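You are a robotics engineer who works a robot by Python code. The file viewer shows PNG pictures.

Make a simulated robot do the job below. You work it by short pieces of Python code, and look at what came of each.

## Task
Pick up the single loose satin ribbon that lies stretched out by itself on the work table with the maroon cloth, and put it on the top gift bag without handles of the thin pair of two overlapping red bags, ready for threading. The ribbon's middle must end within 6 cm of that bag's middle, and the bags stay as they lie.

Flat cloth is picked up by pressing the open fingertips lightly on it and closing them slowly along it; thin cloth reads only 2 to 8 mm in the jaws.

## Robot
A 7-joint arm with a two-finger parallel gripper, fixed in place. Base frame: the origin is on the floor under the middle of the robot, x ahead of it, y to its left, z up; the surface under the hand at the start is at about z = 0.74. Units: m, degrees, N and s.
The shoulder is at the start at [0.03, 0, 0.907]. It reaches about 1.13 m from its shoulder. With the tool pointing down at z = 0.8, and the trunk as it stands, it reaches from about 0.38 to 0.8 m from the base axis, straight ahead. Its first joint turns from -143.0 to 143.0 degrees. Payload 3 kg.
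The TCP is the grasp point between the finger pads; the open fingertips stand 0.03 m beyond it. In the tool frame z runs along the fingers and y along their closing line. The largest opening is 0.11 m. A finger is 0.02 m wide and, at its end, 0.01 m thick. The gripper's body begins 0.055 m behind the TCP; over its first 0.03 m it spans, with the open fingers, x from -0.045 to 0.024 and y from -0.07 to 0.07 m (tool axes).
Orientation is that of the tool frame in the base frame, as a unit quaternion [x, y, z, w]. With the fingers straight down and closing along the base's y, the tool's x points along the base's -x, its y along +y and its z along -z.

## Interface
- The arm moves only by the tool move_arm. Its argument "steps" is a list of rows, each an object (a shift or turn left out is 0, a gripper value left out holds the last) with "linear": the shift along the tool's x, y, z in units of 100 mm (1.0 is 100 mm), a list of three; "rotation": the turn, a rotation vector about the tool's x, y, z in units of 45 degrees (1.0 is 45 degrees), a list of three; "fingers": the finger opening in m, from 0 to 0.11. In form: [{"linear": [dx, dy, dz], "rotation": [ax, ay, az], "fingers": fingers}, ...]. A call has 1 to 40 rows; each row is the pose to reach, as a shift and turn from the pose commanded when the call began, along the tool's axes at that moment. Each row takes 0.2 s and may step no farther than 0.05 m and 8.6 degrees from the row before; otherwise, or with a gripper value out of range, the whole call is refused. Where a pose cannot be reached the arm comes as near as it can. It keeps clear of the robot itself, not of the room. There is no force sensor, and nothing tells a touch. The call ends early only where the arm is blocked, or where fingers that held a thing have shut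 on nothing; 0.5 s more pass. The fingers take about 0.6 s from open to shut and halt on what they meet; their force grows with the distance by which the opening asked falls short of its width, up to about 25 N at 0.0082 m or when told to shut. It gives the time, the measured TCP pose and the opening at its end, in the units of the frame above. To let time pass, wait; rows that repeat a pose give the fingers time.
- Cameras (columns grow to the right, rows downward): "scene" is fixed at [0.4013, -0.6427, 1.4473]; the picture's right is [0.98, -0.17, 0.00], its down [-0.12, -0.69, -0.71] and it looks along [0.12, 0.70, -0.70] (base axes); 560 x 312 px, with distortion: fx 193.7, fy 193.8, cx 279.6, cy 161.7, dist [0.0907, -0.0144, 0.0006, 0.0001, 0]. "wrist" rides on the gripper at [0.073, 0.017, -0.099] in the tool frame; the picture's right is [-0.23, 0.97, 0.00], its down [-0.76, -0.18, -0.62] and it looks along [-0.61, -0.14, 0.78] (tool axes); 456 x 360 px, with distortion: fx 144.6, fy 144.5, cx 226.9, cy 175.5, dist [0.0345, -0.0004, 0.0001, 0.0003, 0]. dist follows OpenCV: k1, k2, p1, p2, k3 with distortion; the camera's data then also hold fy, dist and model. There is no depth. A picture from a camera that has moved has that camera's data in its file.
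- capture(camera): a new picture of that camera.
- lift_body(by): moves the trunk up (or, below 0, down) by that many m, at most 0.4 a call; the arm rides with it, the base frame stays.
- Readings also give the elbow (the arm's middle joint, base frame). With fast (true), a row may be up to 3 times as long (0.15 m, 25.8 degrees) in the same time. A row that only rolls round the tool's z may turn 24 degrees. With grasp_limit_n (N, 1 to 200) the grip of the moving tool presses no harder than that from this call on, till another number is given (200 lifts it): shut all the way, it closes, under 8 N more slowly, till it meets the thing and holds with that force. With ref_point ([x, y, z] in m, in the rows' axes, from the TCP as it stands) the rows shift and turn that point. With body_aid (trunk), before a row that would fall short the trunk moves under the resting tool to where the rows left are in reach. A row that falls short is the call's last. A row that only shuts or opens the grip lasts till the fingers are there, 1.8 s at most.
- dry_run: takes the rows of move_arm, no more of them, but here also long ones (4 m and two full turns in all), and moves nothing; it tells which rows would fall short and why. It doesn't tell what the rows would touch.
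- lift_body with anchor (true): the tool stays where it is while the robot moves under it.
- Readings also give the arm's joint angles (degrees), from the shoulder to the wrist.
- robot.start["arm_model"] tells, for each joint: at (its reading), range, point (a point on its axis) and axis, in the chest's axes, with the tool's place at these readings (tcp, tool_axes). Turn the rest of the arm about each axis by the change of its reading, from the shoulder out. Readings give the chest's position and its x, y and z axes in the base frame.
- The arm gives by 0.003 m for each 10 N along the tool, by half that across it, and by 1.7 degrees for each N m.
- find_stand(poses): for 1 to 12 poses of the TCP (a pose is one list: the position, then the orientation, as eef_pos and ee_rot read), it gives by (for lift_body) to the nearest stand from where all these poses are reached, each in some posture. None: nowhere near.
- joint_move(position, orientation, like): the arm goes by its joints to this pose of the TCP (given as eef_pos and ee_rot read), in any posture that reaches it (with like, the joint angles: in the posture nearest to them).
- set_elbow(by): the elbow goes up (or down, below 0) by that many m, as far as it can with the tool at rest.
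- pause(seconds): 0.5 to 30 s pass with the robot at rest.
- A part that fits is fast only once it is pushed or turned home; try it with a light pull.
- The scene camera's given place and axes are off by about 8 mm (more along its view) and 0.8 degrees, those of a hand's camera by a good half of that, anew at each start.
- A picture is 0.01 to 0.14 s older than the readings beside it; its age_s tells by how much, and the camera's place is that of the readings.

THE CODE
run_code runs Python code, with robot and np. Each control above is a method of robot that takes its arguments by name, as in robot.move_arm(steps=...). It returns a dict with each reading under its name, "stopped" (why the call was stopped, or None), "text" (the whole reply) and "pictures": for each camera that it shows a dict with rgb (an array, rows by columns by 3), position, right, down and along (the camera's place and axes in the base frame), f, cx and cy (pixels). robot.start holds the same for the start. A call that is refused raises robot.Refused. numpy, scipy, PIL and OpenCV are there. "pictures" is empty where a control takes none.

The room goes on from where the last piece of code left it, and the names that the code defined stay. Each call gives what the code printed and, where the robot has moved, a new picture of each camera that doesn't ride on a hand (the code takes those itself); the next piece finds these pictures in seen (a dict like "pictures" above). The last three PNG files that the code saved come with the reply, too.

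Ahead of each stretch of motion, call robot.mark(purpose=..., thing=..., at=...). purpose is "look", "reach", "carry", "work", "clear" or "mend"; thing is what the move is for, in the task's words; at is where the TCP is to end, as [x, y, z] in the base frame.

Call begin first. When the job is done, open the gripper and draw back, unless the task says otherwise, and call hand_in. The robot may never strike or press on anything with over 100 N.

Request:
begin()

```text
The code runs in /workdir/runs/start0.
time: 0.0
eef_pos: [0.5295, -0.1518, 1.0246]
ee_rot: [-0.001, 1.0, 0.0, -0.001]
grip_width: 0.1099
joint angles: [10.5, 8.6, 6.5, 21.9, -12.7, 22.1, -11.0]
elbow: [0.3325, -0.115, 1.3905]
trunk travel left (down, up): [-0.286, 0.204]
chest position: [0.0002, 0.0007, 0.9909]
chest axes: [[1.0, -0.0002, -0.0005], [0.0002, 1.0, 0.0], [0.0005, 0.0, 1.0]]
at 0 s; pictures: scene
```

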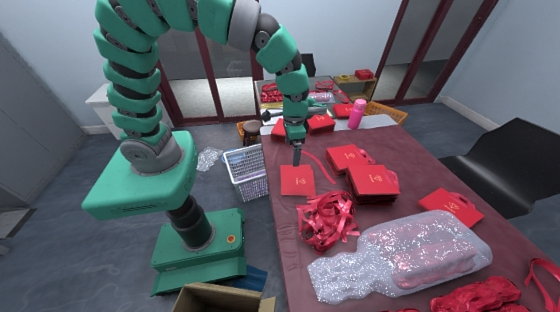

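```python
from PIL import Image
import cv2
print({k:v for k,v in robot.start.items() if k not in('pictures',)})
s=robot.capture(camera="scene"); w=robot.capture(camera="wrist")
S=s['pictures']['scene']; W=w['pictures']['wrist']
print({k:v for k,v in S.items() if k!='rgb'}); print({k:v for k,v in W.items() if k!='rgb'})
Image.fromarray(S['rgb']).resize((1680,936),Image.LANCZOS).save('s.png')
Image.fromarray(S['rgb'][110:260,250:430]).resize((1260,1050),Image.LANCZOS).save('s2.png')
Image.fromarray(W['rgb']).resize((1368,1080),Image.LANCZOS).save('w.png')
```

```text
{'stopped': None, 'text': 'time: 0.0\neef_pos: [0.5295, -0.1518, 1.0246]\nee_rot: [-0.001, 1.0, 0.0, -0.001]\ngrip_width: 0.1099\njoint angles: [10.5, 8.6, 6.5, 21.9, -12.7, 22.1, -11.0]\nelbow: [0.3325, -0.115, 1.3905]\ntrunk travel left (down, up): [-0.286, 0.204]\nchest position: [0.0002, 0.0007, 0.9909]\nchest axes: [[1.0, -0.0002, -0.0005], [0.0002, 1.0, 0.0], [0.0005, 0.0, 1.0]]', 'time': 0.0, 'eef_pos': [0.5295, -0.1518, 1.0246], 'ee_rot': [-0.001, 1.0, 0.0, -0.001], 'grip_width': 0.1099, 'joint angles': [10.5, 8.6, 6.5, 21.9, -12.7, 22.1, -11.0], 'elbow': [0.3325, -0.115, 1.3905], 'trunk travel left (down, up)': [-0.286, 0.204], 'chest position': [0.0002, 0.0007, 0.9909], 'chest axes': [[1.0, -0.0002, -0.0005], [0.0002, 1.0, 0.0], [0.0005, 0.0, 1.0]], 'arm_model': {'at': [10.46, 8.63, 6.5, 21.91, -12.74, 22.15, -11.03], 'range': [[-141.0, 141.0], [-24.0, 37.0], [-36.0, 36.0], [-17.0, 37.0], [-164.0, 164.0], [-39.0, 39.0], [-172.0, 172.0]], 'point': [[0.0295, 0.0, -0.0835], [0.061, -0.0058, 0.1414], [0.121, -0.0252, 0.2705], [0.33, -0.1141, 0.4016], [0.3947, -0.1268, 0.3729], [0.5276, -0.1527, 0.2295], [0.5276, -0.1527, 0.1695]], 'axis': [[0.0005, 0.0, -1.0], [0.5448, 2.9501, 0.0002], [1.77, -0.3268, -0.8719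], [1.0933, 3.7615, 0.8097], [0.8998, -0.1756, -0.3994], [0.5749, 2.9444, 0.001], [0.0004, 0.0003, -1.0]], 'slides': [False, False, False, False, False, False, False], 'tcp': [0.5277, -0.1526, 0.0345], 'tool_axes': [[-1.0, 0.0004, -0.0004], [0.0004, 1.0, 0.0003], [0.0004, 0.0003, -1.0]]}}
{'position': array([ 0.4013, -0.6427,  1.4473]), 'right': array([ 0.9849, -0.1733,  0.    ]), 'down': array([-0.1216, -0.6908, -0.7128]), 'along': array([ 0.1235,  0.702 , -0.7014]), 'f': 193.7, 'cx': 279.6, 'cy': 161.7, 'fy': 193.8, 'dist': array([ 0.0907, -0.0144,  0.0006,  0.0001,  0.    ]), 'model': 'radial', 'age_s': 0.095}
{'position': array([ 0.4554, -0.1362,  1.1226]), 'right': array([2.285e-01, 9.735e-01, 5.000e-04]), 'down': array([ 0.7618, -0.1791,  0.6224]), 'along': array([ 0.6061, -0.1417, -0.7826]), 'f': 144.6, 'cx': 226.9, 'cy': 175.5, 'fy': 144.5, 'dist': array([ 0.0345, -0.0004,  0.0001,  0.0003,  0.    ]), 'model': 'radial', 'age_s': 0.034}
at 0 s; pictures: s.png, s2.png, w.png
```

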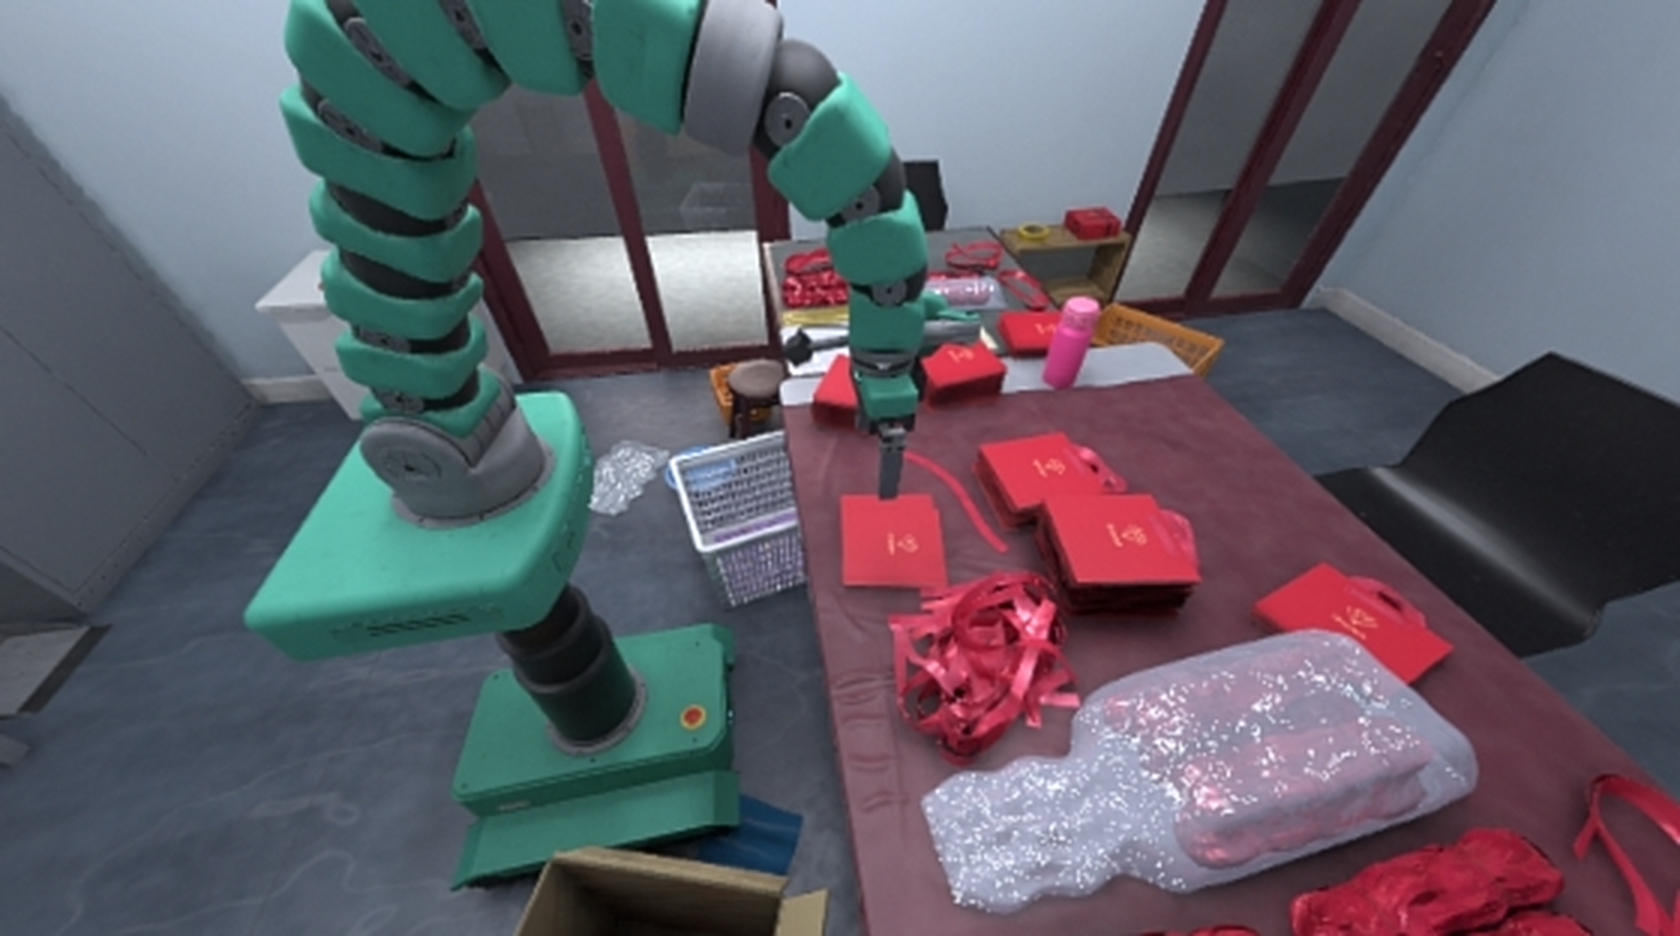

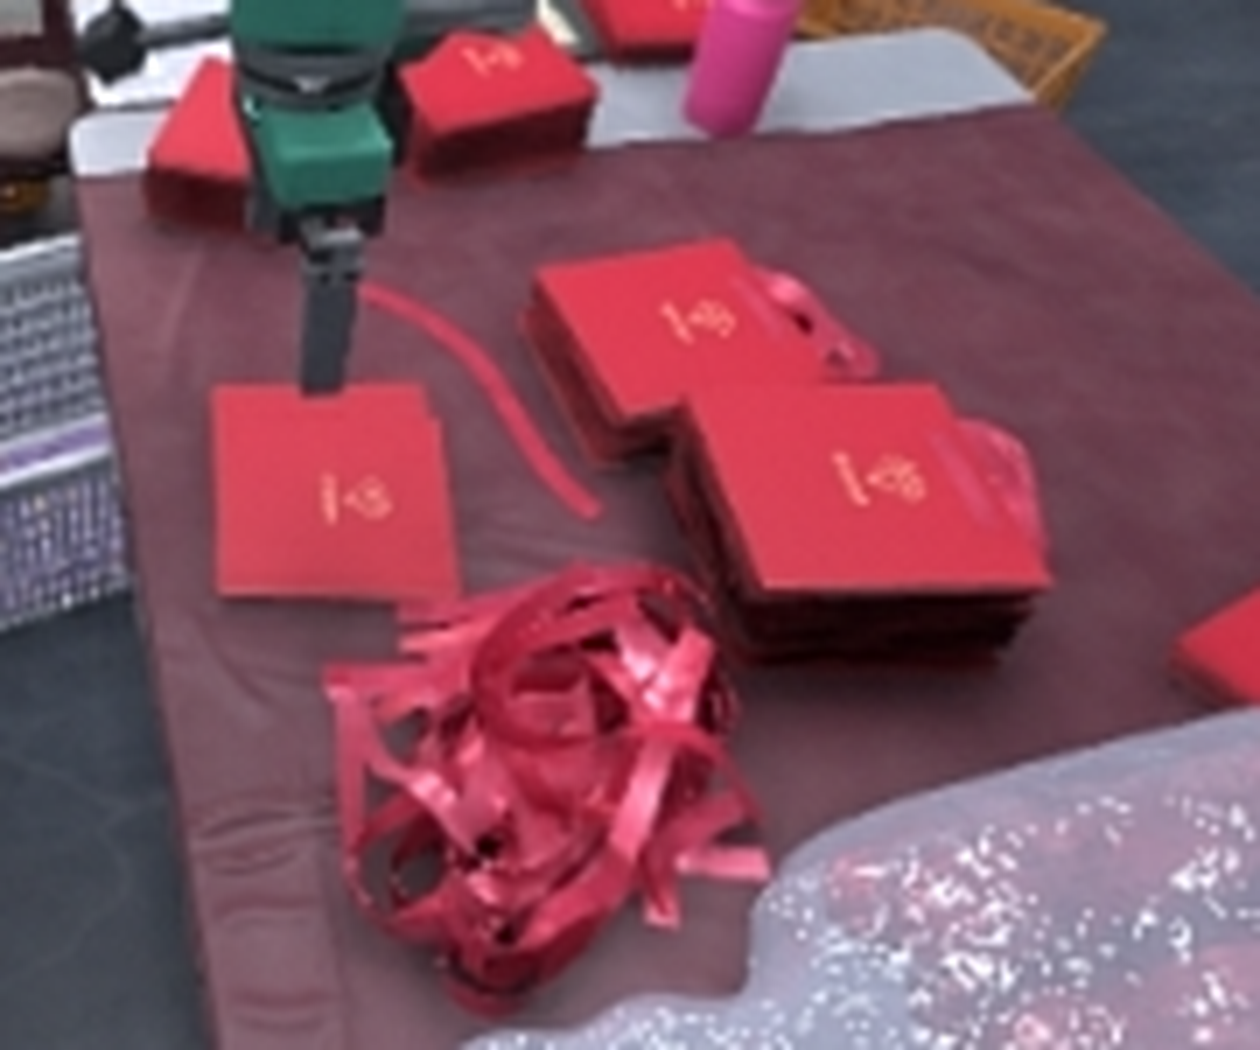

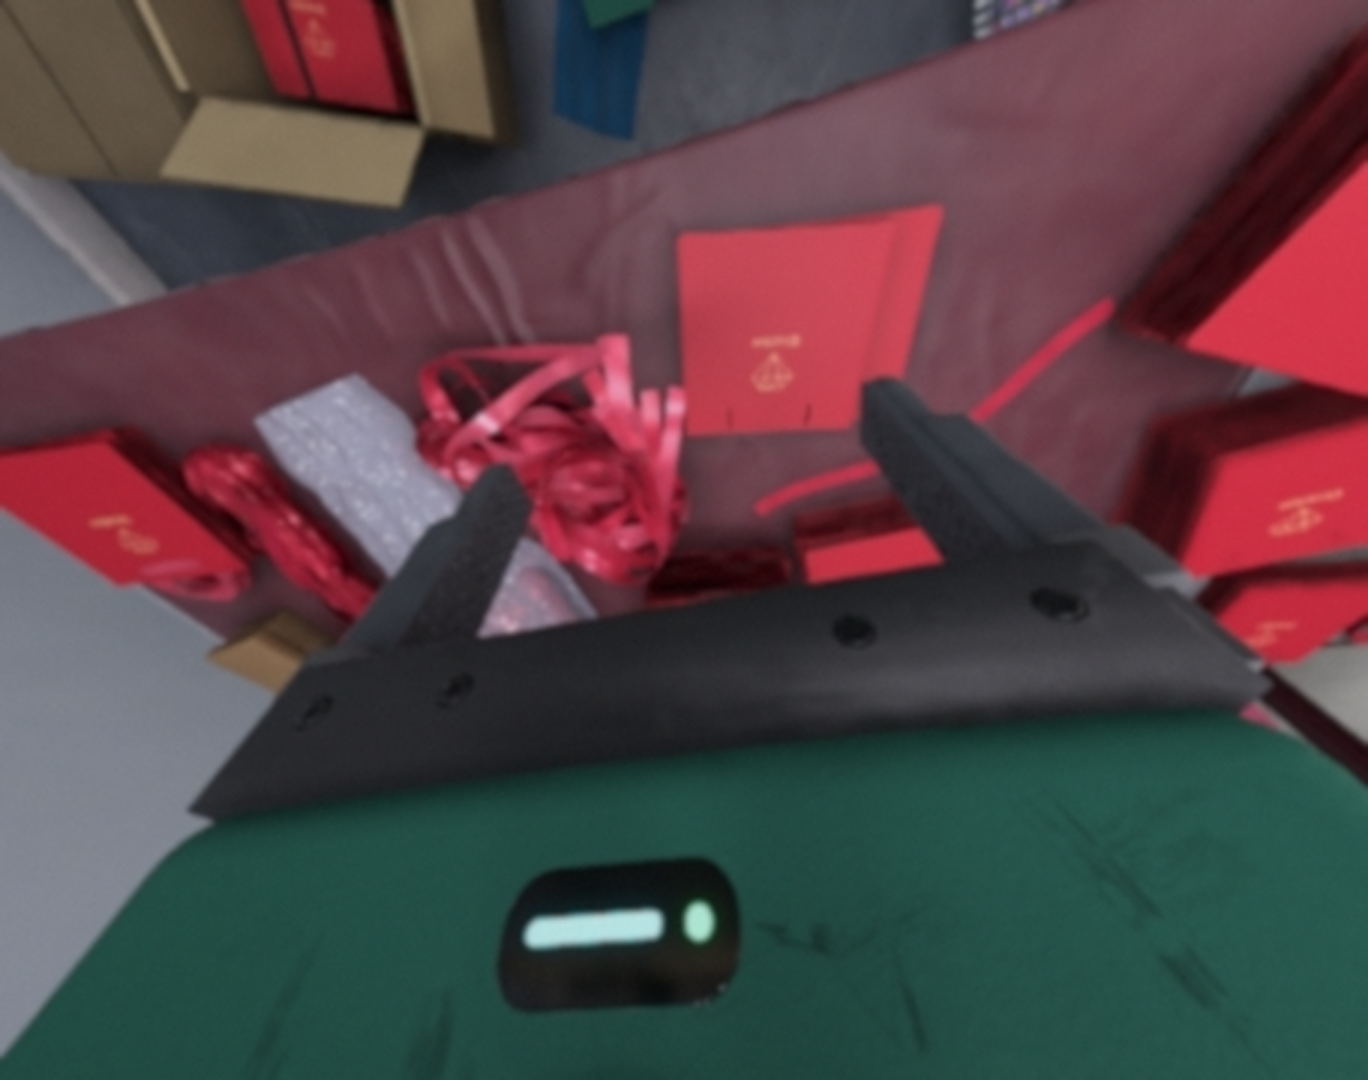

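```python
from scipy.spatial.transform import Rotation as R
from PIL import ImageDraw
def K(C): return np.array([[C['f'],0,C['cx']],[0,C['fy'],C['cy']],[0,0,1.]])
def Rc(C): return np.array([C['right'],C['down'],C['along']])
def ray(C,u,v):
    p=cv2.undistortPointsIter(np.array([[[u,v]]],float),K(C),np.array(C['dist']),None,None,(3,100,1e-9))[0,0]
    d=Rc(C).T@np.array([p[0],p[1],1]); return d/np.linalg.norm(d)
def onz(C,u,v,z=0.74):
    d=ray(C,u,v); return C['position']+d*(z-C['position'][2])/d[2]
def proj(C,P):
    P=np.asarray(P,float); q=(P-C['position'])@Rc(C).T
    x=q[...,0]/q[...,2]; y=q[...,1]/q[...,2]; k1,k2,p1,p2,k3=C['dist']; r2=x*x+y*y
    g=1+k1*r2+k2*r2**2+k3*r2**3
    xd=x*g+2*p1*x*y+p2*(r2+2*x*x); yd=y*g+p1*(r2+2*y*y)+2*p2*x*y
    u=C['f']*xd+C['cx']; v=C['fy']*yd+C['cy']
    bad=(q[...,2]<=0.01)|(r2>5)
    return np.stack([np.where(bad,-100,u),np.where(bad,-100,v)],-1)
def tri(obs):
    A=np.zeros((3,3));b=np.zeros(3)
    for C,u,v in obs:
        d=ray(C,u,v);M=np.eye(3)-np.outer(d,d);A+=M;b+=M@C['position']
    p=np.linalg.solve(A,b)
    return p,[np.round(proj(C,p)-[u,v],1) for C,u,v in obs]
def ortho(C,x0,x1,y0,y1,z=0.74,res=0.0006,grid=0.05):
    xs=np.arange(x0,x1,res); ys=np.arange(y1,y0,-res)
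    X,Y=np.meshgrid(xs,ys); uv=proj(C,np.stack([X,Y,X*0+z],-1)).astype(np.float32)
    im=Image.fromarray(cv2.remap(C['rgb'],uv[...,0],uv[...,1],cv2.INTER_CUBIC))
    if grid:
        d=ImageDraw.Draw(im)
        for x in np.arange(np.ceil(x0/grid)*grid,x1,grid):
            d.text(((x-x0)/res+2,2),'%.2f'%x,fill=(255,255,0))
            for y in np.arange(np.ceil(y0/grid)*grid,y1,grid):
                a,b=(x-x0)/res,(y1-y)/res; d.line([a-3,b,a+3,b],fill=(0,255,255)); d.line([a,b-3,a,b+3],fill=(0,255,255))
        for y in np.arange(np.ceil(y0/grid)*grid,y1,grid): d.text((2,(y1-y)/res),'%.2f'%y,fill=(255,255,0))
    return im
ortho(S,.35,.95,-.25,.4).save('os.png'); ortho(W,.35,.95,-.25,.4).save('ow.png')
def s2(a,b): return (S,250+(a+.5)/7-.5,110+(b+.5)/7-.5)
def w3(a,b,C=None): return (C or W,(a+.5)/3-.5,(b+.5)/3-.5)
print('corner near',tri([s2(220,596),w3(678,236)]))
print('corner far',tri([s2(212,386),w3(942,205)]))
print('logo',tri([s2(370,498),w3(772,375)]))
print('rib end',tri([s2(594,513),w3(758,509)]))
```

```text
corner near (array([ 0.49070397, -0.14632434,  0.74757776]), [array([-0.9,  0.1]), array([0.3, 2.3])])
corner far (array([0.51656309, 0.03040711, 0.75285459]), [array([-0.9,  0.2]), array([-0.3,  2.8])])
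logo (array([ 0.60279882, -0.09016961,  0.75144329]), [array([-0.7,  0.4]), array([0.4, 1.4])])
rib end (array([ 0.75061832, -0.11773403,  0.73808573]), [array([-0.5,  0.4]), array([0.4, 0.8])])
at 0 s; pictures: os.png, ow.png
```

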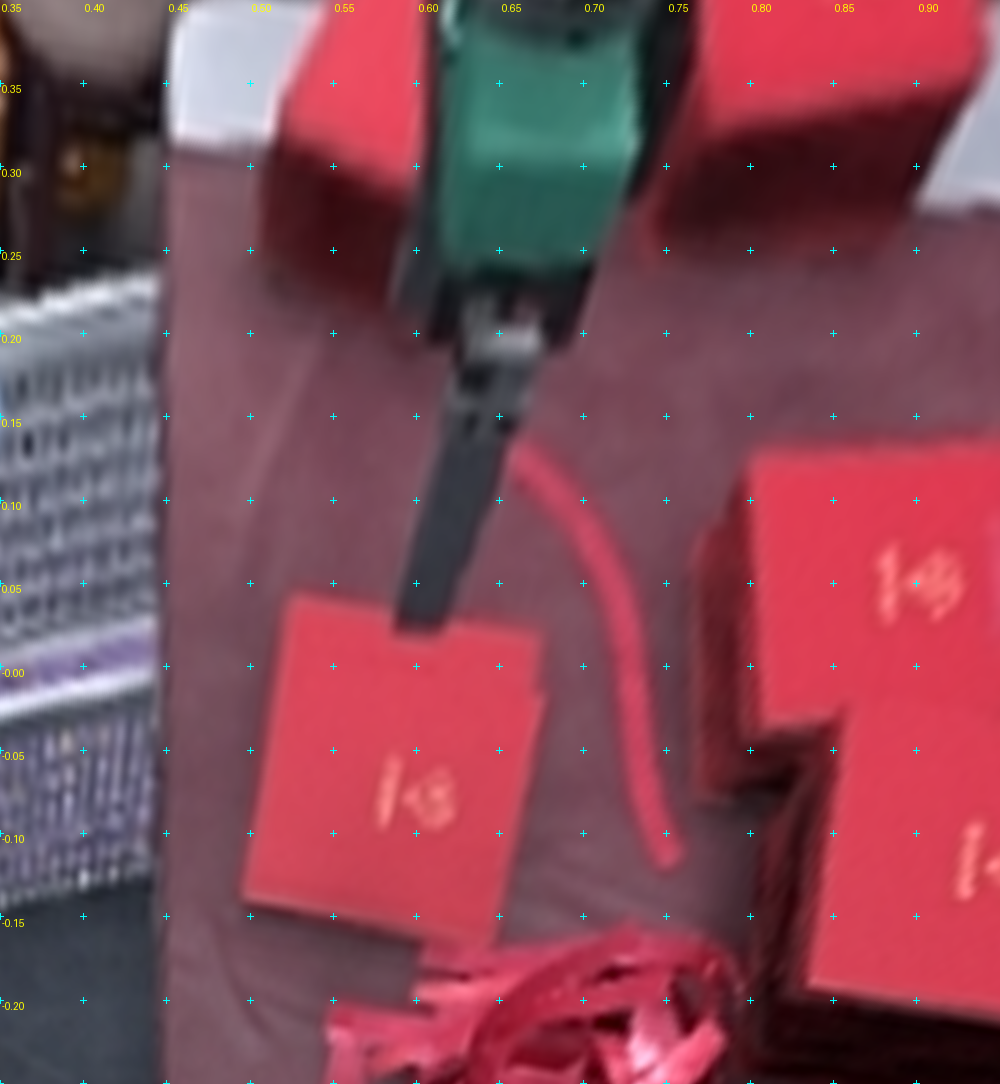

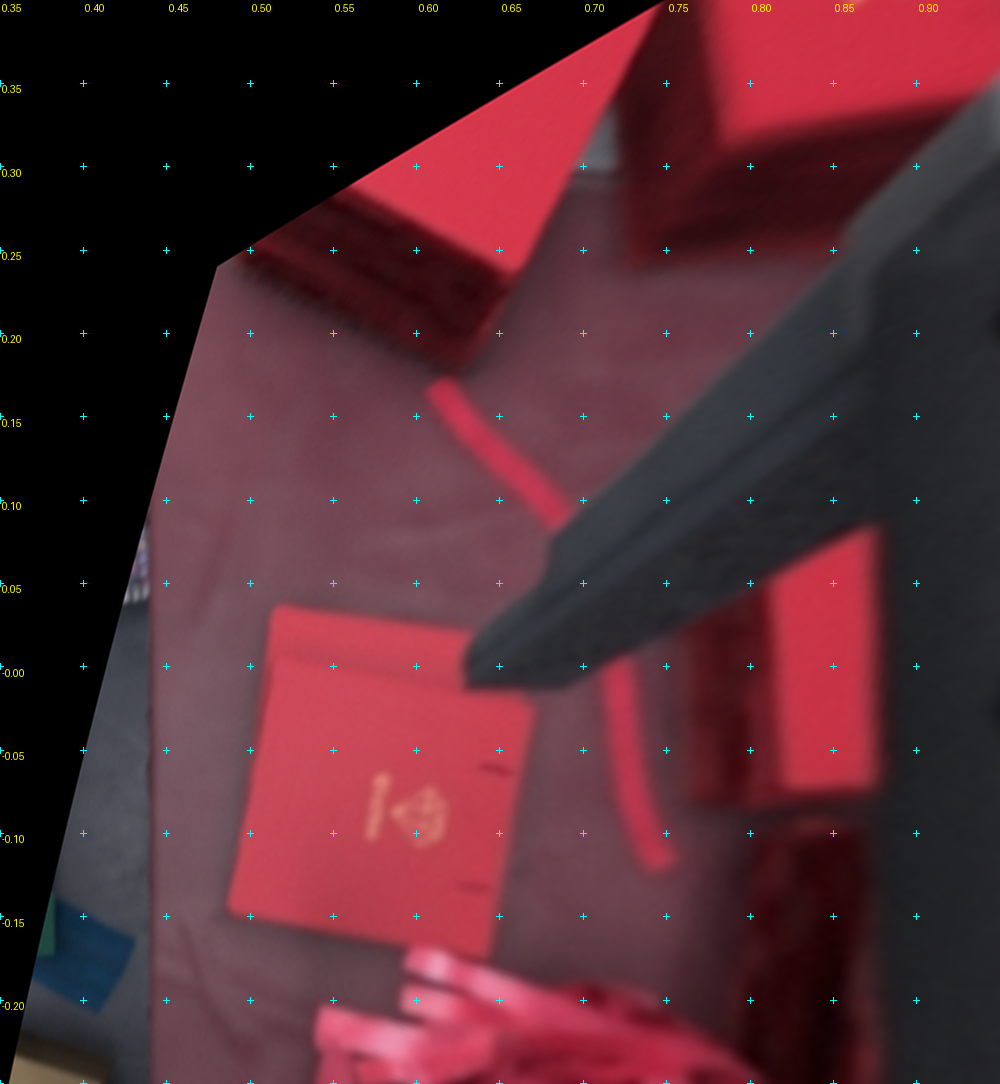

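```python
R0=R.from_quat([0,1,0,0])
def yawR(a): return R.from_euler('z',a,degrees=True)*R0
cmd={'p':np.array(robot.start['eef_pos']),'r':R.from_quat(robot.start['ee_rot']),'g':0.11}
def rows_for(poses):
    out=[]
    for p,r,g in poses:
        out.append({'linear':(cmd['r'].inv().apply(np.array(p)-cmd['p'])/0.1).tolist(),'rotation':((cmd['r'].inv()*r).as_rotvec(degrees=True)/45).tolist(),'fingers':float(g)})
    return out
def go(poses,**kw):
    res=robot.move_arm(steps=rows_for(poses),**kw)
    cmd['p'],cmd['r'],cmd['g']=np.array(poses[-1][0]),poses[-1][1],poses[-1][2]
    print(res['text'],'\nstopped:',res['stopped'],'cmd',cmd['p'].round(4)); return res
def bez(ctrl,r1,g1,n):
    from math import comb
    P=[cmd['p']]+[np.array(c,float) for c in ctrl]; m=len(P)-1; out=[]
    rv=(cmd['r'].inv()*r1).as_rotvec()
    for i in range(1,n+1):
        t=i/n; t=t*t*(3-2*t)
        p=sum(comb(m,k)*t**k*(1-t)**(m-k)*P[k] for k in range(m+1))
        out.append((p,cmd['r']*R.from_rotvec(rv*t),cmd['g']+(g1-cmd['g'])*t))
    return out
print('stack top',tri([s2(625,418),w3(803,550)]))
path=bez([[0.712,0.04,0.98],[0.712,0.04,0.85]],yawR(20),0.05,14)
d=robot.dry_run(steps=rows_for(path+[([0.712,0.04,0.765],yawR(20),0.05),([0.712,0.04,0.98],yawR(20),0.0),([0.58,-0.085,0.98],yawR(20),0.0),([0.58,-0.085,0.78],yawR(20),0.0)]))
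print(d['text'])
```

```text
stack top (array([ 0.77682245, -0.0809392 ,  0.78647529]), [array([-0.4,  0.5]), array([0.5, 0.8])])
every row is in reach
at 0 s; pictures: scene
```

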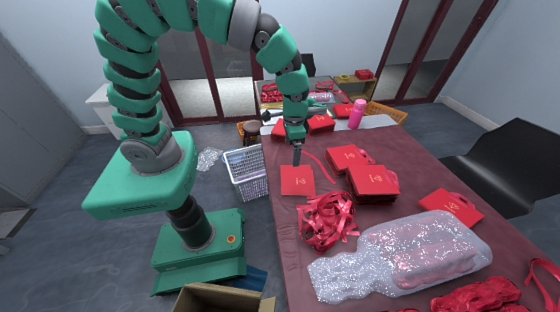

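```python
robot.mark(purpose="reach",thing="loose satin ribbon",at=[0.712,0.04,0.77])
path=bez([[0.712,0.04,0.98],[0.712,0.04,0.83]],yawR(20),0.05,14)
r=go(path)
W1=robot.capture(camera="wrist")['pictures']['wrist']; S1=robot.capture(camera="scene")['pictures']['scene']
Image.fromarray(W1['rgb']).resize((1368,1080),Image.LANCZOS).save('w.png')
ortho(W1,.45,.85,-.2,.25,res=0.0004).save('ow.png');ortho(S1,.45,.85,-.2,.25,res=0.0004).save('os.png')
```

```text
time: 4.0
eef_pos: [0.711, 0.0385, 0.8313]
ee_rot: [-0.174, 0.985, -0.001, 0.001]
grip_width: 0.0501
joint angles: [-6.2, 21.6, 2.3, 12.6, -2.2, 21.6, -17.0]
elbow: [0.5109, 0.0275, 1.2078]
joints allow a turn about the tool's z of: [190.0, -150.0]
trunk travel left (down, up): [-0.286, 0.204]
chest position: [0.0004, 0.0007, 0.9909]
chest axes: [[1.0, -0.0001, -0.0007], [0.0001, 1.0, 0.0], [0.0007, 0.0, 1.0]] 
stopped: None cmd [0.712 0.04  0.83 ]
at 4 s; pictures: scene, w.png, ow.png, os.png
```

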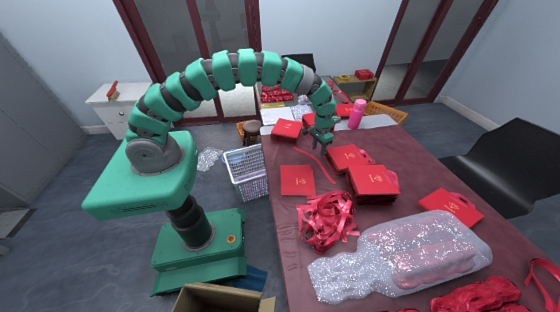

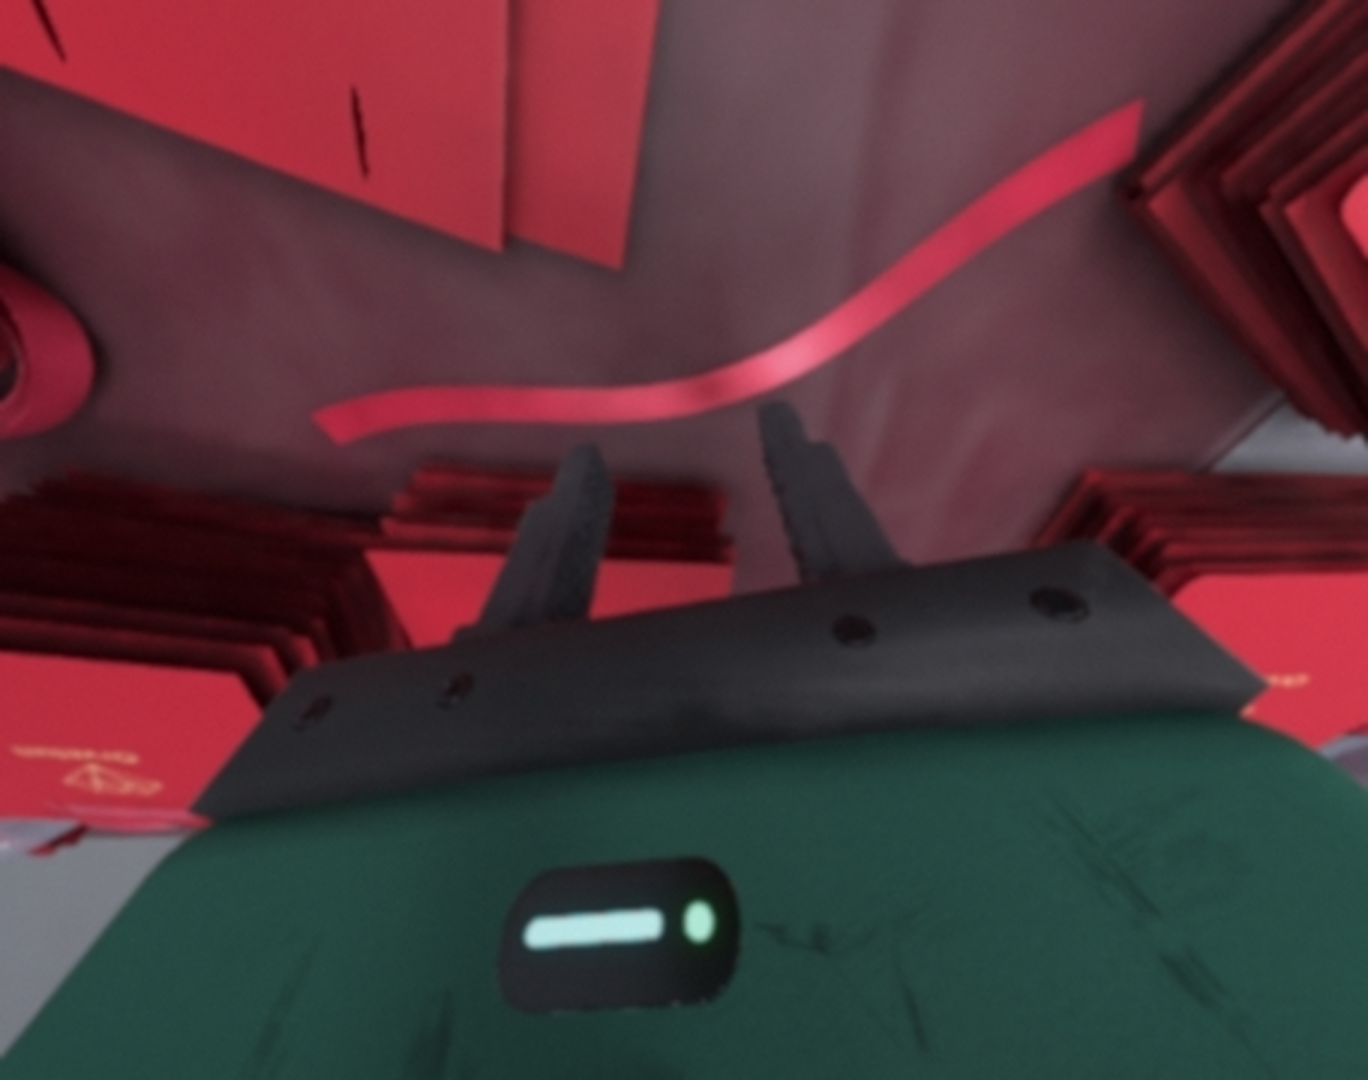

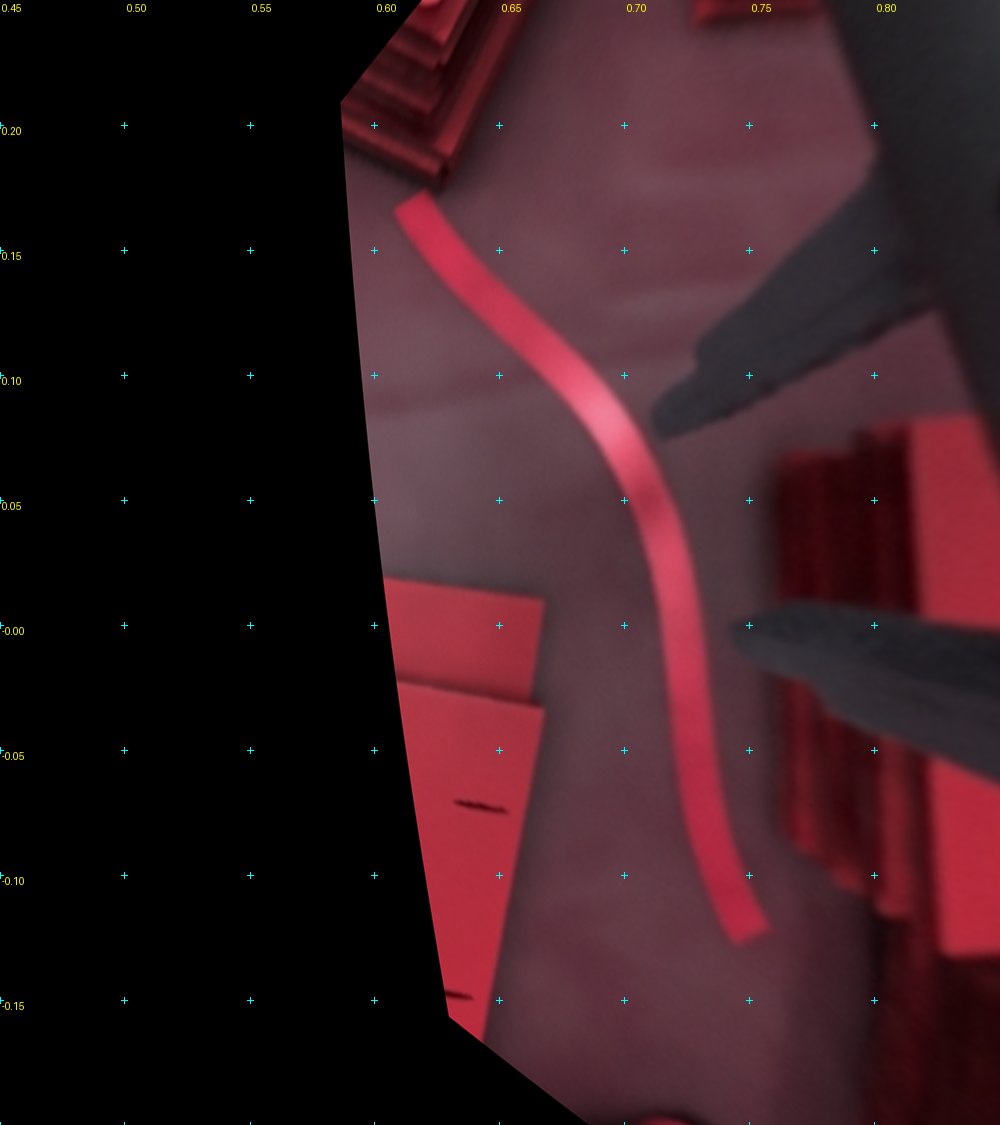

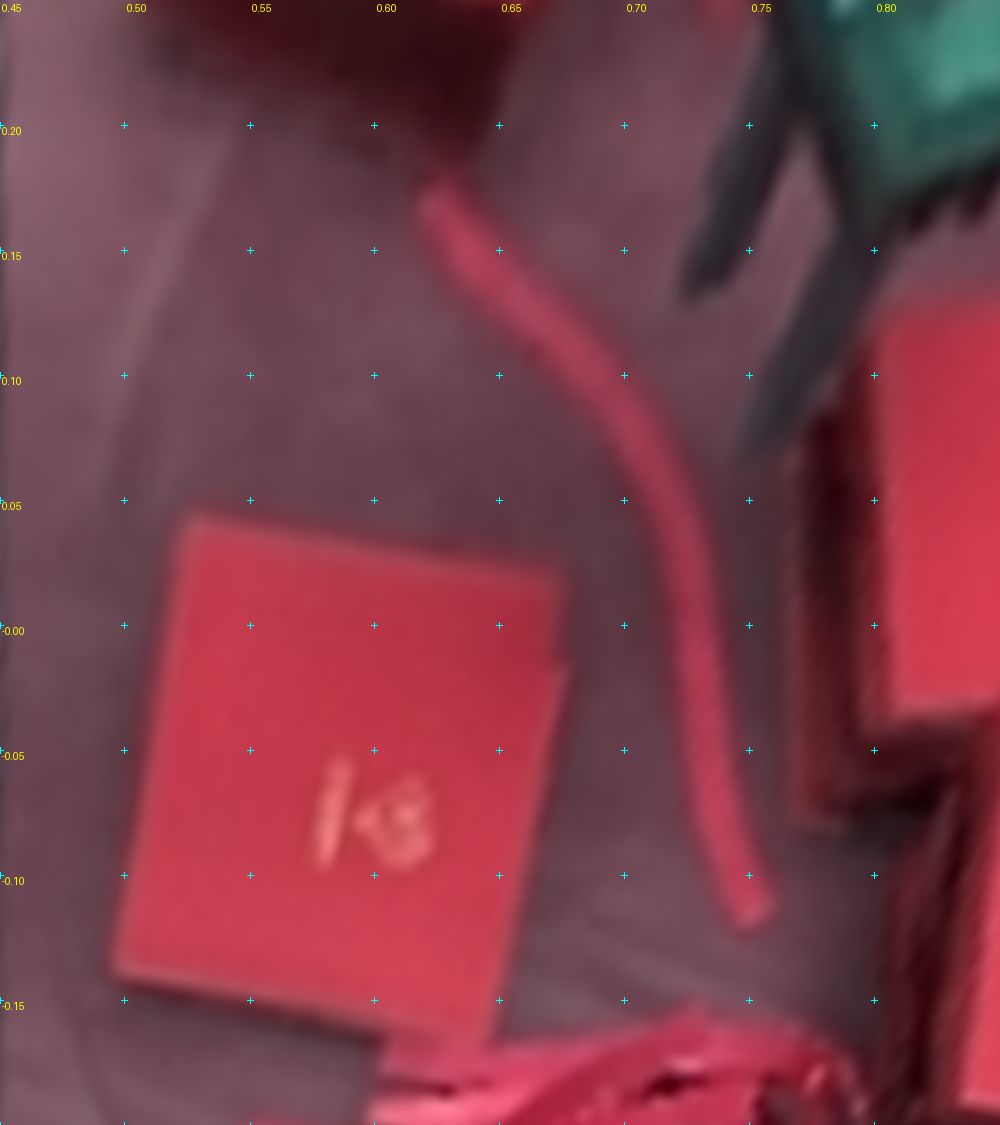

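```python
def fo(C,a,b,x0,y1,res,z=0.74):
    u,v=proj(C,[x0+a*res,y1-b*res,z]); return (C,u,v)
def o1(C,a,b): return fo(C,a,b,.45,.25,.0004)
def o0(C,a,b): return fo(C,a,b,.35,.4,.0006)
print('end A',tri([o1(W1,411,199),o0(W,437,383)]))
print('end B',tri([o1(W1,753,937),o0(W,662,867)]))
print('top bag corner',tri([o1(W1,545,709),o0(W,537,705)]))
print('slit1',tri([o1(W1,481,807),o0(W,496,768)]))
print('slit2 end',tri([o1(W1,474,998),o0(W,490,889)]))
tp=np.array(r['eef_pos']);tr=R.from_quat(r['ee_rot'])
im=Image.fromarray(W1['rgb'][100:220,150:310]).resize((1280,960),Image.BICUBIC);d=ImageDraw.Draw(im)
for sy in(-1,1):
    pts=[proj(W1,tp+tr.apply([x,sy*y,0.03])) for x,y in[(-.01,.025),(.01,.025),(.01,.035),(-.01,.035),(-.01,.025)]]
    d.line([((u-150+.5)*8,(v-100+.5)*8) for u,v in pts],fill=(0,255,0))
im.save('w.png')
o=np.array(ortho(W1,.45,.85,-.2,.25,res=0.0004,grid=0)).astype(int)
m=(o[...,0]>150).astype(np.uint8); n,l=cv2.connectedComponents(m); m=l==l[600,680]
ys=np.arange(215,925,10); cl=np.array([[411,199]]+[[np.nonzero(m[y])[0].mean(),y] for y in ys]+[[753,937]])
CL=np.c_[.45+cl[:,0]*.0004,.25-cl[:,1]*.0004]; sL=np.r_[0,np.cumsum(np.linalg.norm(np.diff(CL,axis=0),axis=1))]
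print('len',sL[-1],'width',m.sum()*.0004**2/sL[-1])
for ds in(-.04,-.03,-.02,0,.02,.03,.04): print(ds,[round(np.interp(sL[-1]/2+ds,sL,CL[:,k]),4) for k in(0,1)])
```

```text
end A (array([0.61388466, 0.17337443, 0.73602741]), [array([ 0.1, -0. ]), array([-0.,  0.])])
end B (array([ 0.74677104, -0.12053228,  0.74374489]), [array([ 0.3, -1.4]), array([0. , 0.6])])
top bag corner (array([ 0.66469322, -0.02787569,  0.75512923]), [array([ 0.5, -1. ]), array([-0.2,  0.4])])
slit1 (array([ 0.64121127, -0.06412065,  0.75473369]), [array([ 0.5, -1.2]), array([-0.1,  0.4])])
slit2 end (array([ 0.63824385, -0.13406271,  0.75478949]), [array([ 0.5, -1.9]), array([-0.1,  0.5])])
len 0.3362402954872144 width 0.014742313953826778
-0.04 [np.float64(0.6976), np.float64(0.074)]
-0.03 [np.float64(0.7022), np.float64(0.0651)]
-0.02 [np.float64(0.7066), np.float64(0.0561)]
0 [np.float64(0.7147), np.float64(0.0379)]
0.02 [np.float64(0.7193), np.float64(0.0185)]
0.03 [np.float64(0.7211), np.float64(0.0086)]
0.04 [np.float64(0.7225), np.float64(-0.0013)]
at 4 s; pictures: w.png
```

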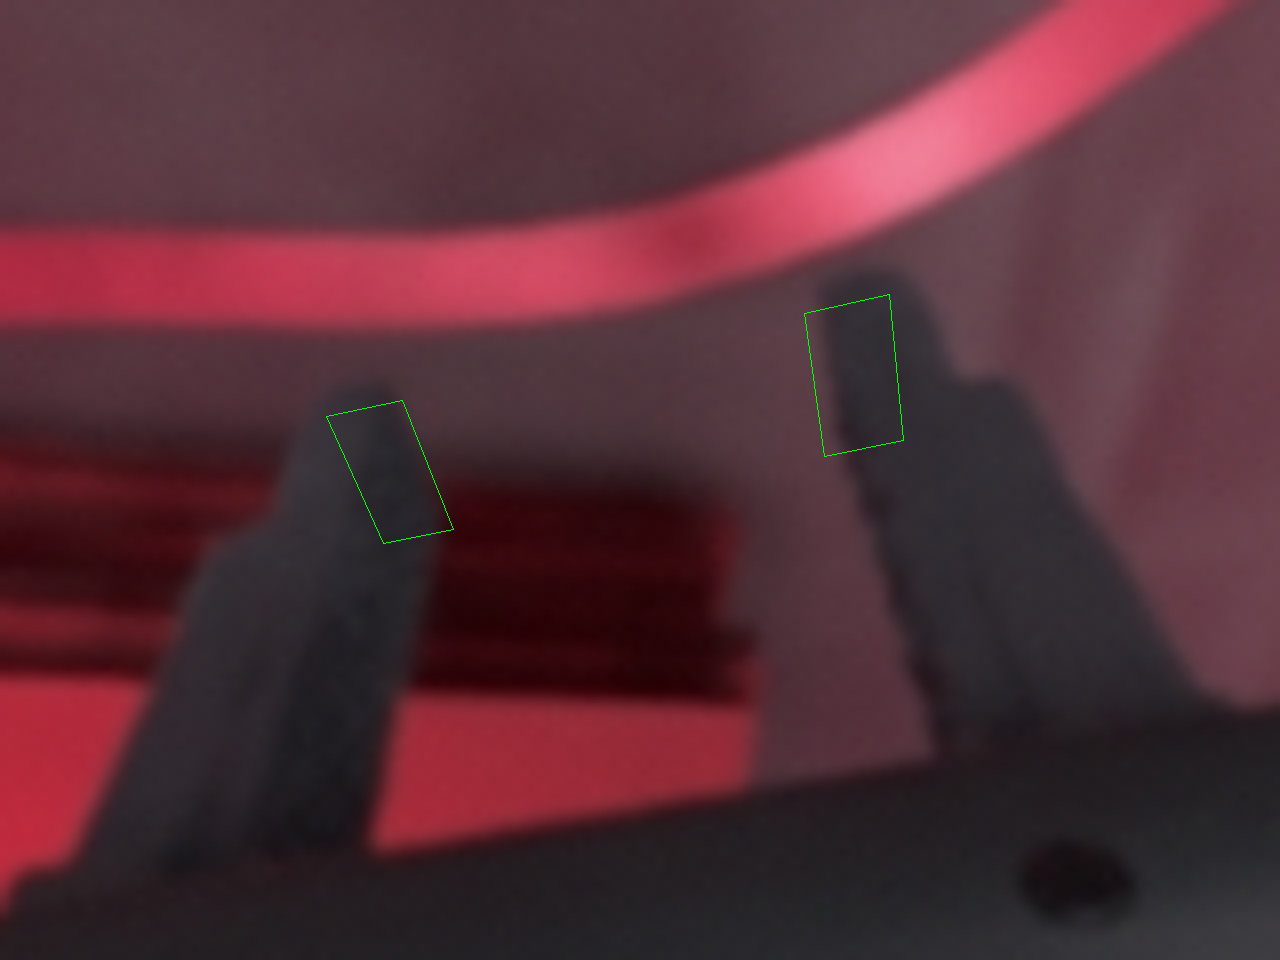

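```python
robot.mark(purpose="reach",thing="loose satin ribbon",at=[0.7145,0.037,0.768])
path=bez([[0.7145,0.0375,0.785],[0.7145,0.0375,0.768]],yawR(18.5),0.05,8)
r=go(path)
def look(crop=(90,230,140,320)):
    global Wn,Sn
    Wn=robot.capture(camera="wrist")['pictures']['wrist']; Sn=robot.capture(camera="scene")['pictures']['scene']
    Image.fromarray(Wn['rgb']).resize((1368,1080),Image.LANCZOS).save('w.png')
    Image.fromarray(Sn['rgb'][100:220,260:380]).resize((1080,1080),Image.LANCZOS).save('s2.png')
look(); W2=Wn
```

```text
time: 5.7
eef_pos: [0.7146, 0.0356, 0.7712]
ee_rot: [-0.161, 0.987, -0.002, 0.002]
grip_width: 0.0499
joint angles: [-6.2, 23.5, 2.4, 12.4, -2.0, 19.9, -15.8]
elbow: [0.5229, 0.0302, 1.1582]
joints allow a turn about the tool's z of: [200.0, -160.0]
trunk travel left (down, up): [-0.286, 0.204]
chest position: [0.0001, 0.0007, 0.991]
chest axes: [[1.0, -0.0001, -0.0004], [0.0001, 1.0, 0.0], [0.0004, 0.0, 1.0]] 
stopped: None cmd [0.7145 0.0375 0.768 ]
at 6 s; pictures: scene, w.png, s2.png
```

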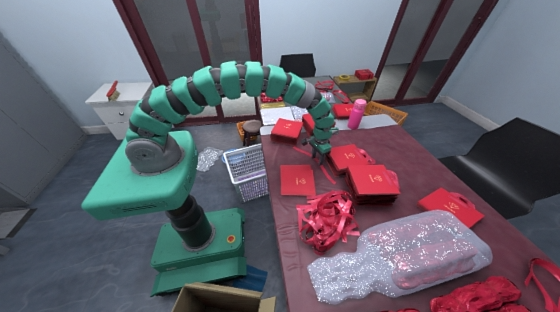

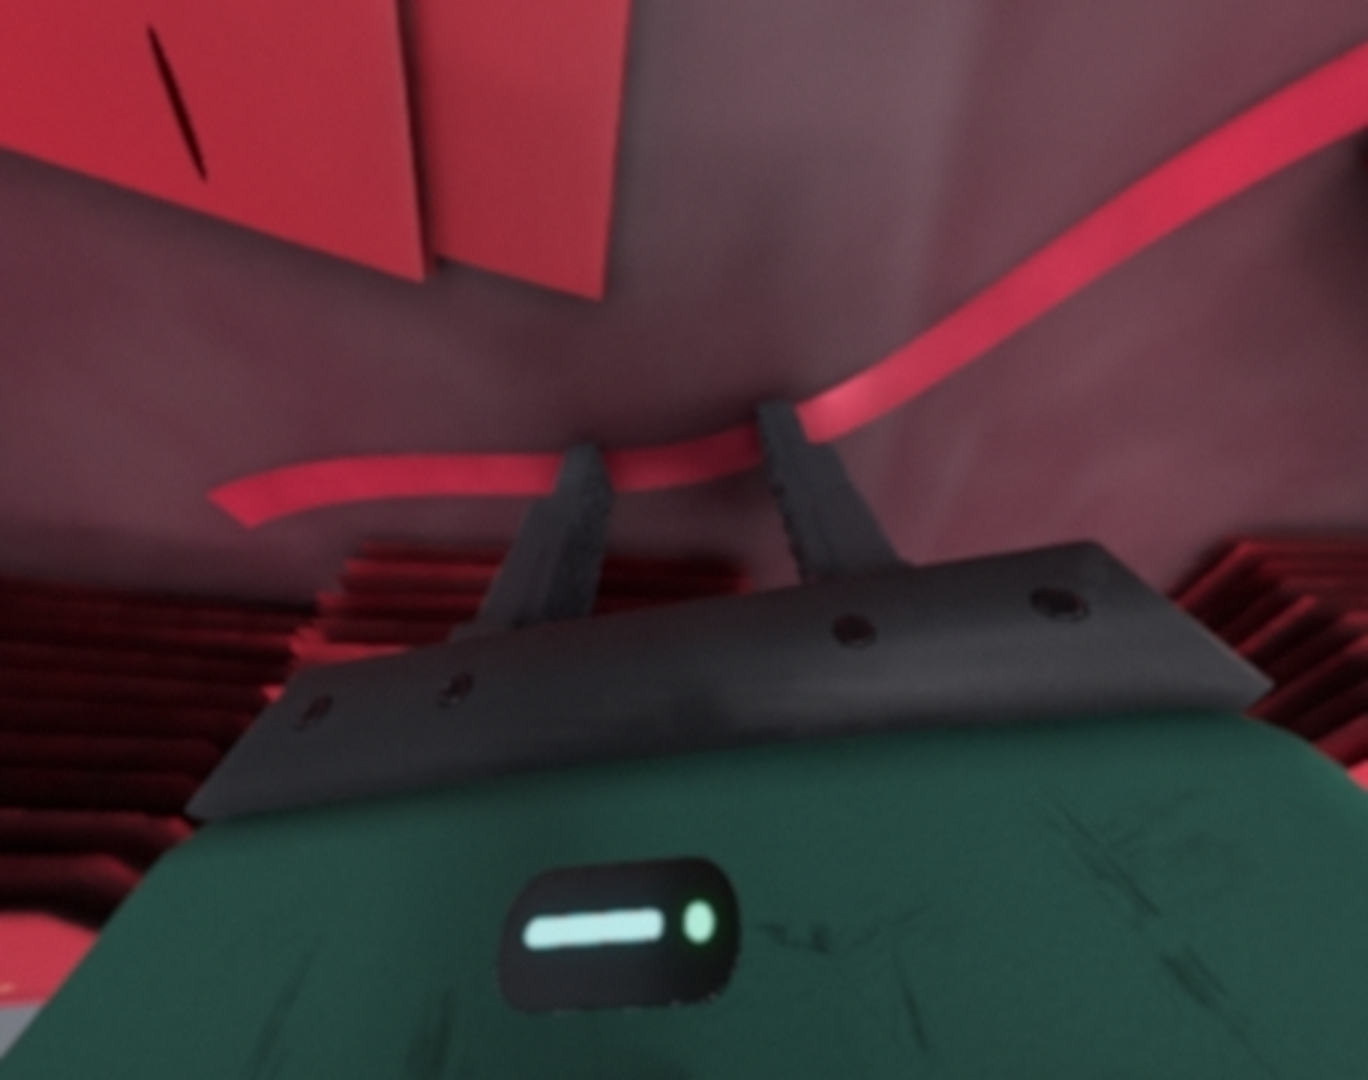

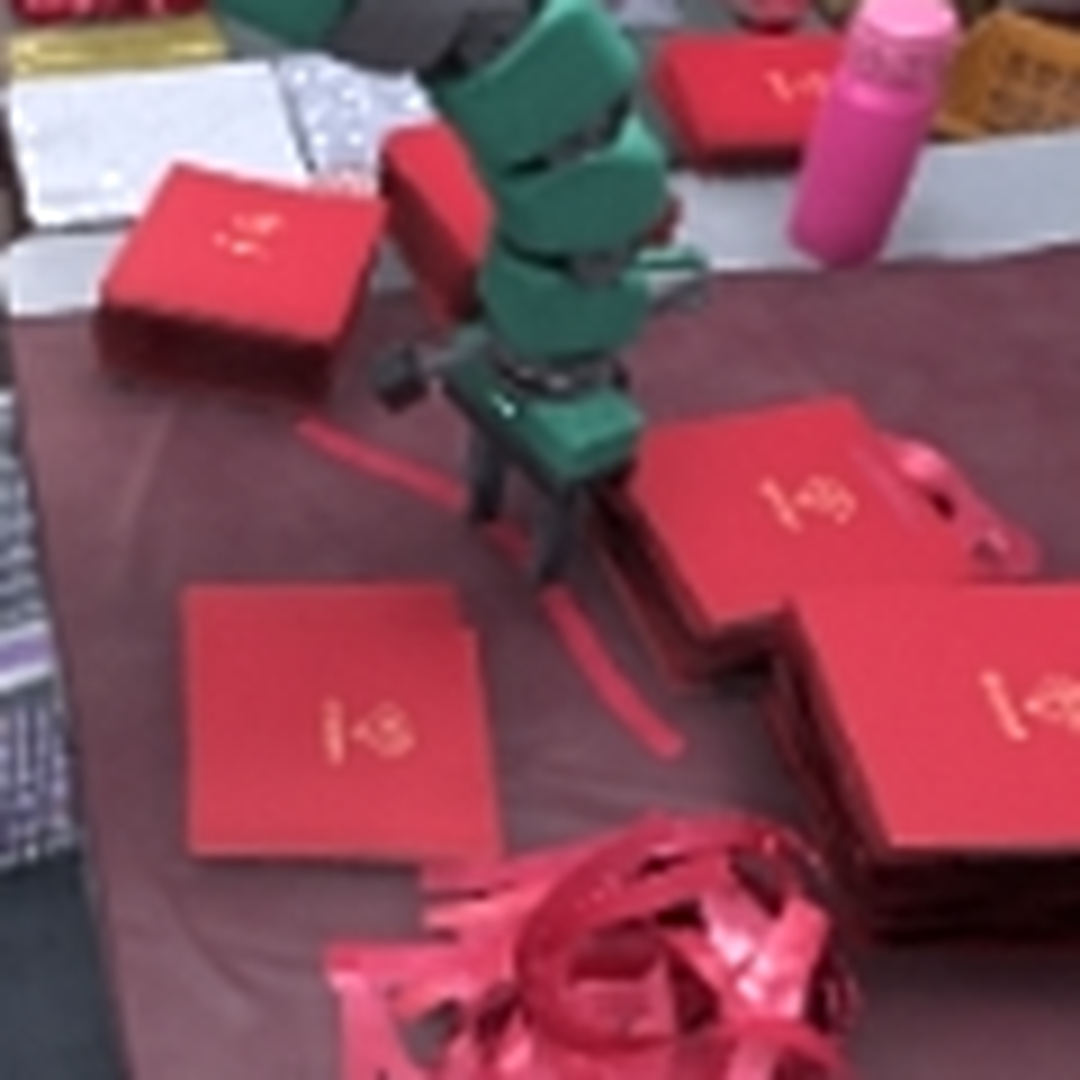

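```python
print(tri([w3(312,415,W1),w3(207,495,W2)]),tri([w3(341,446,W1),w3(250,528,W2)]),tri([w3(501,252,W1),w3(425,282,W2)]),tri([w3(622,269,W1),w3(602,300,W2)]))
robot.mark(purpose="reach",thing="loose satin ribbon",at=cmd['p'].tolist())
r=go([(cmd['p'],cmd['r'],g) for g in [0.046,0.042,0.038,0.034,0.030,0.026,0.022,0.018,0.014,0.010,0.005,0.0]])
look()
```

```text
(array([ 0.74041605, -0.12252215,  0.74534295]), [array([-0.1, -0. ]), array([0. , 0.1])]) (array([ 0.75470583, -0.116172  ,  0.74517531]), [array([-0.3, -0.2]), array([0.4, 0.3])]) (array([ 0.66592676, -0.03065799,  0.74859553]), [array([-0.3, -0.6]), array([0.4, 0.8])]) (array([0.66873835, 0.00973949, 0.73103246]), [array([-0.1, -0.1]), array([0.2, 0.1])])
time: 15.3
eef_pos: [0.7151, 0.0352, 0.7712]
ee_rot: [-0.16, 0.987, 0.0, 0.003]
grip_width: 0.0027
joint angles: [-6.2, 23.5, 2.5, 12.4, -1.8, 19.8, -15.8]
elbow: [0.5252, 0.0283, 1.1595]
joints allow a turn about the tool's z of: [200.0, -160.0]
trunk travel left (down, up): [-0.286, 0.204]
chest position: [0.0002, 0.0007, 0.9909]
chest axes: [[1.0, 0.0, -0.0004], [0.0, 1.0, 0.0], [0.0004, 0.0, 1.0]] 
stopped: None cmd [0.7145 0.0375 0.768 ]
at 15 s; pictures: scene, w.png, s2.png
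```

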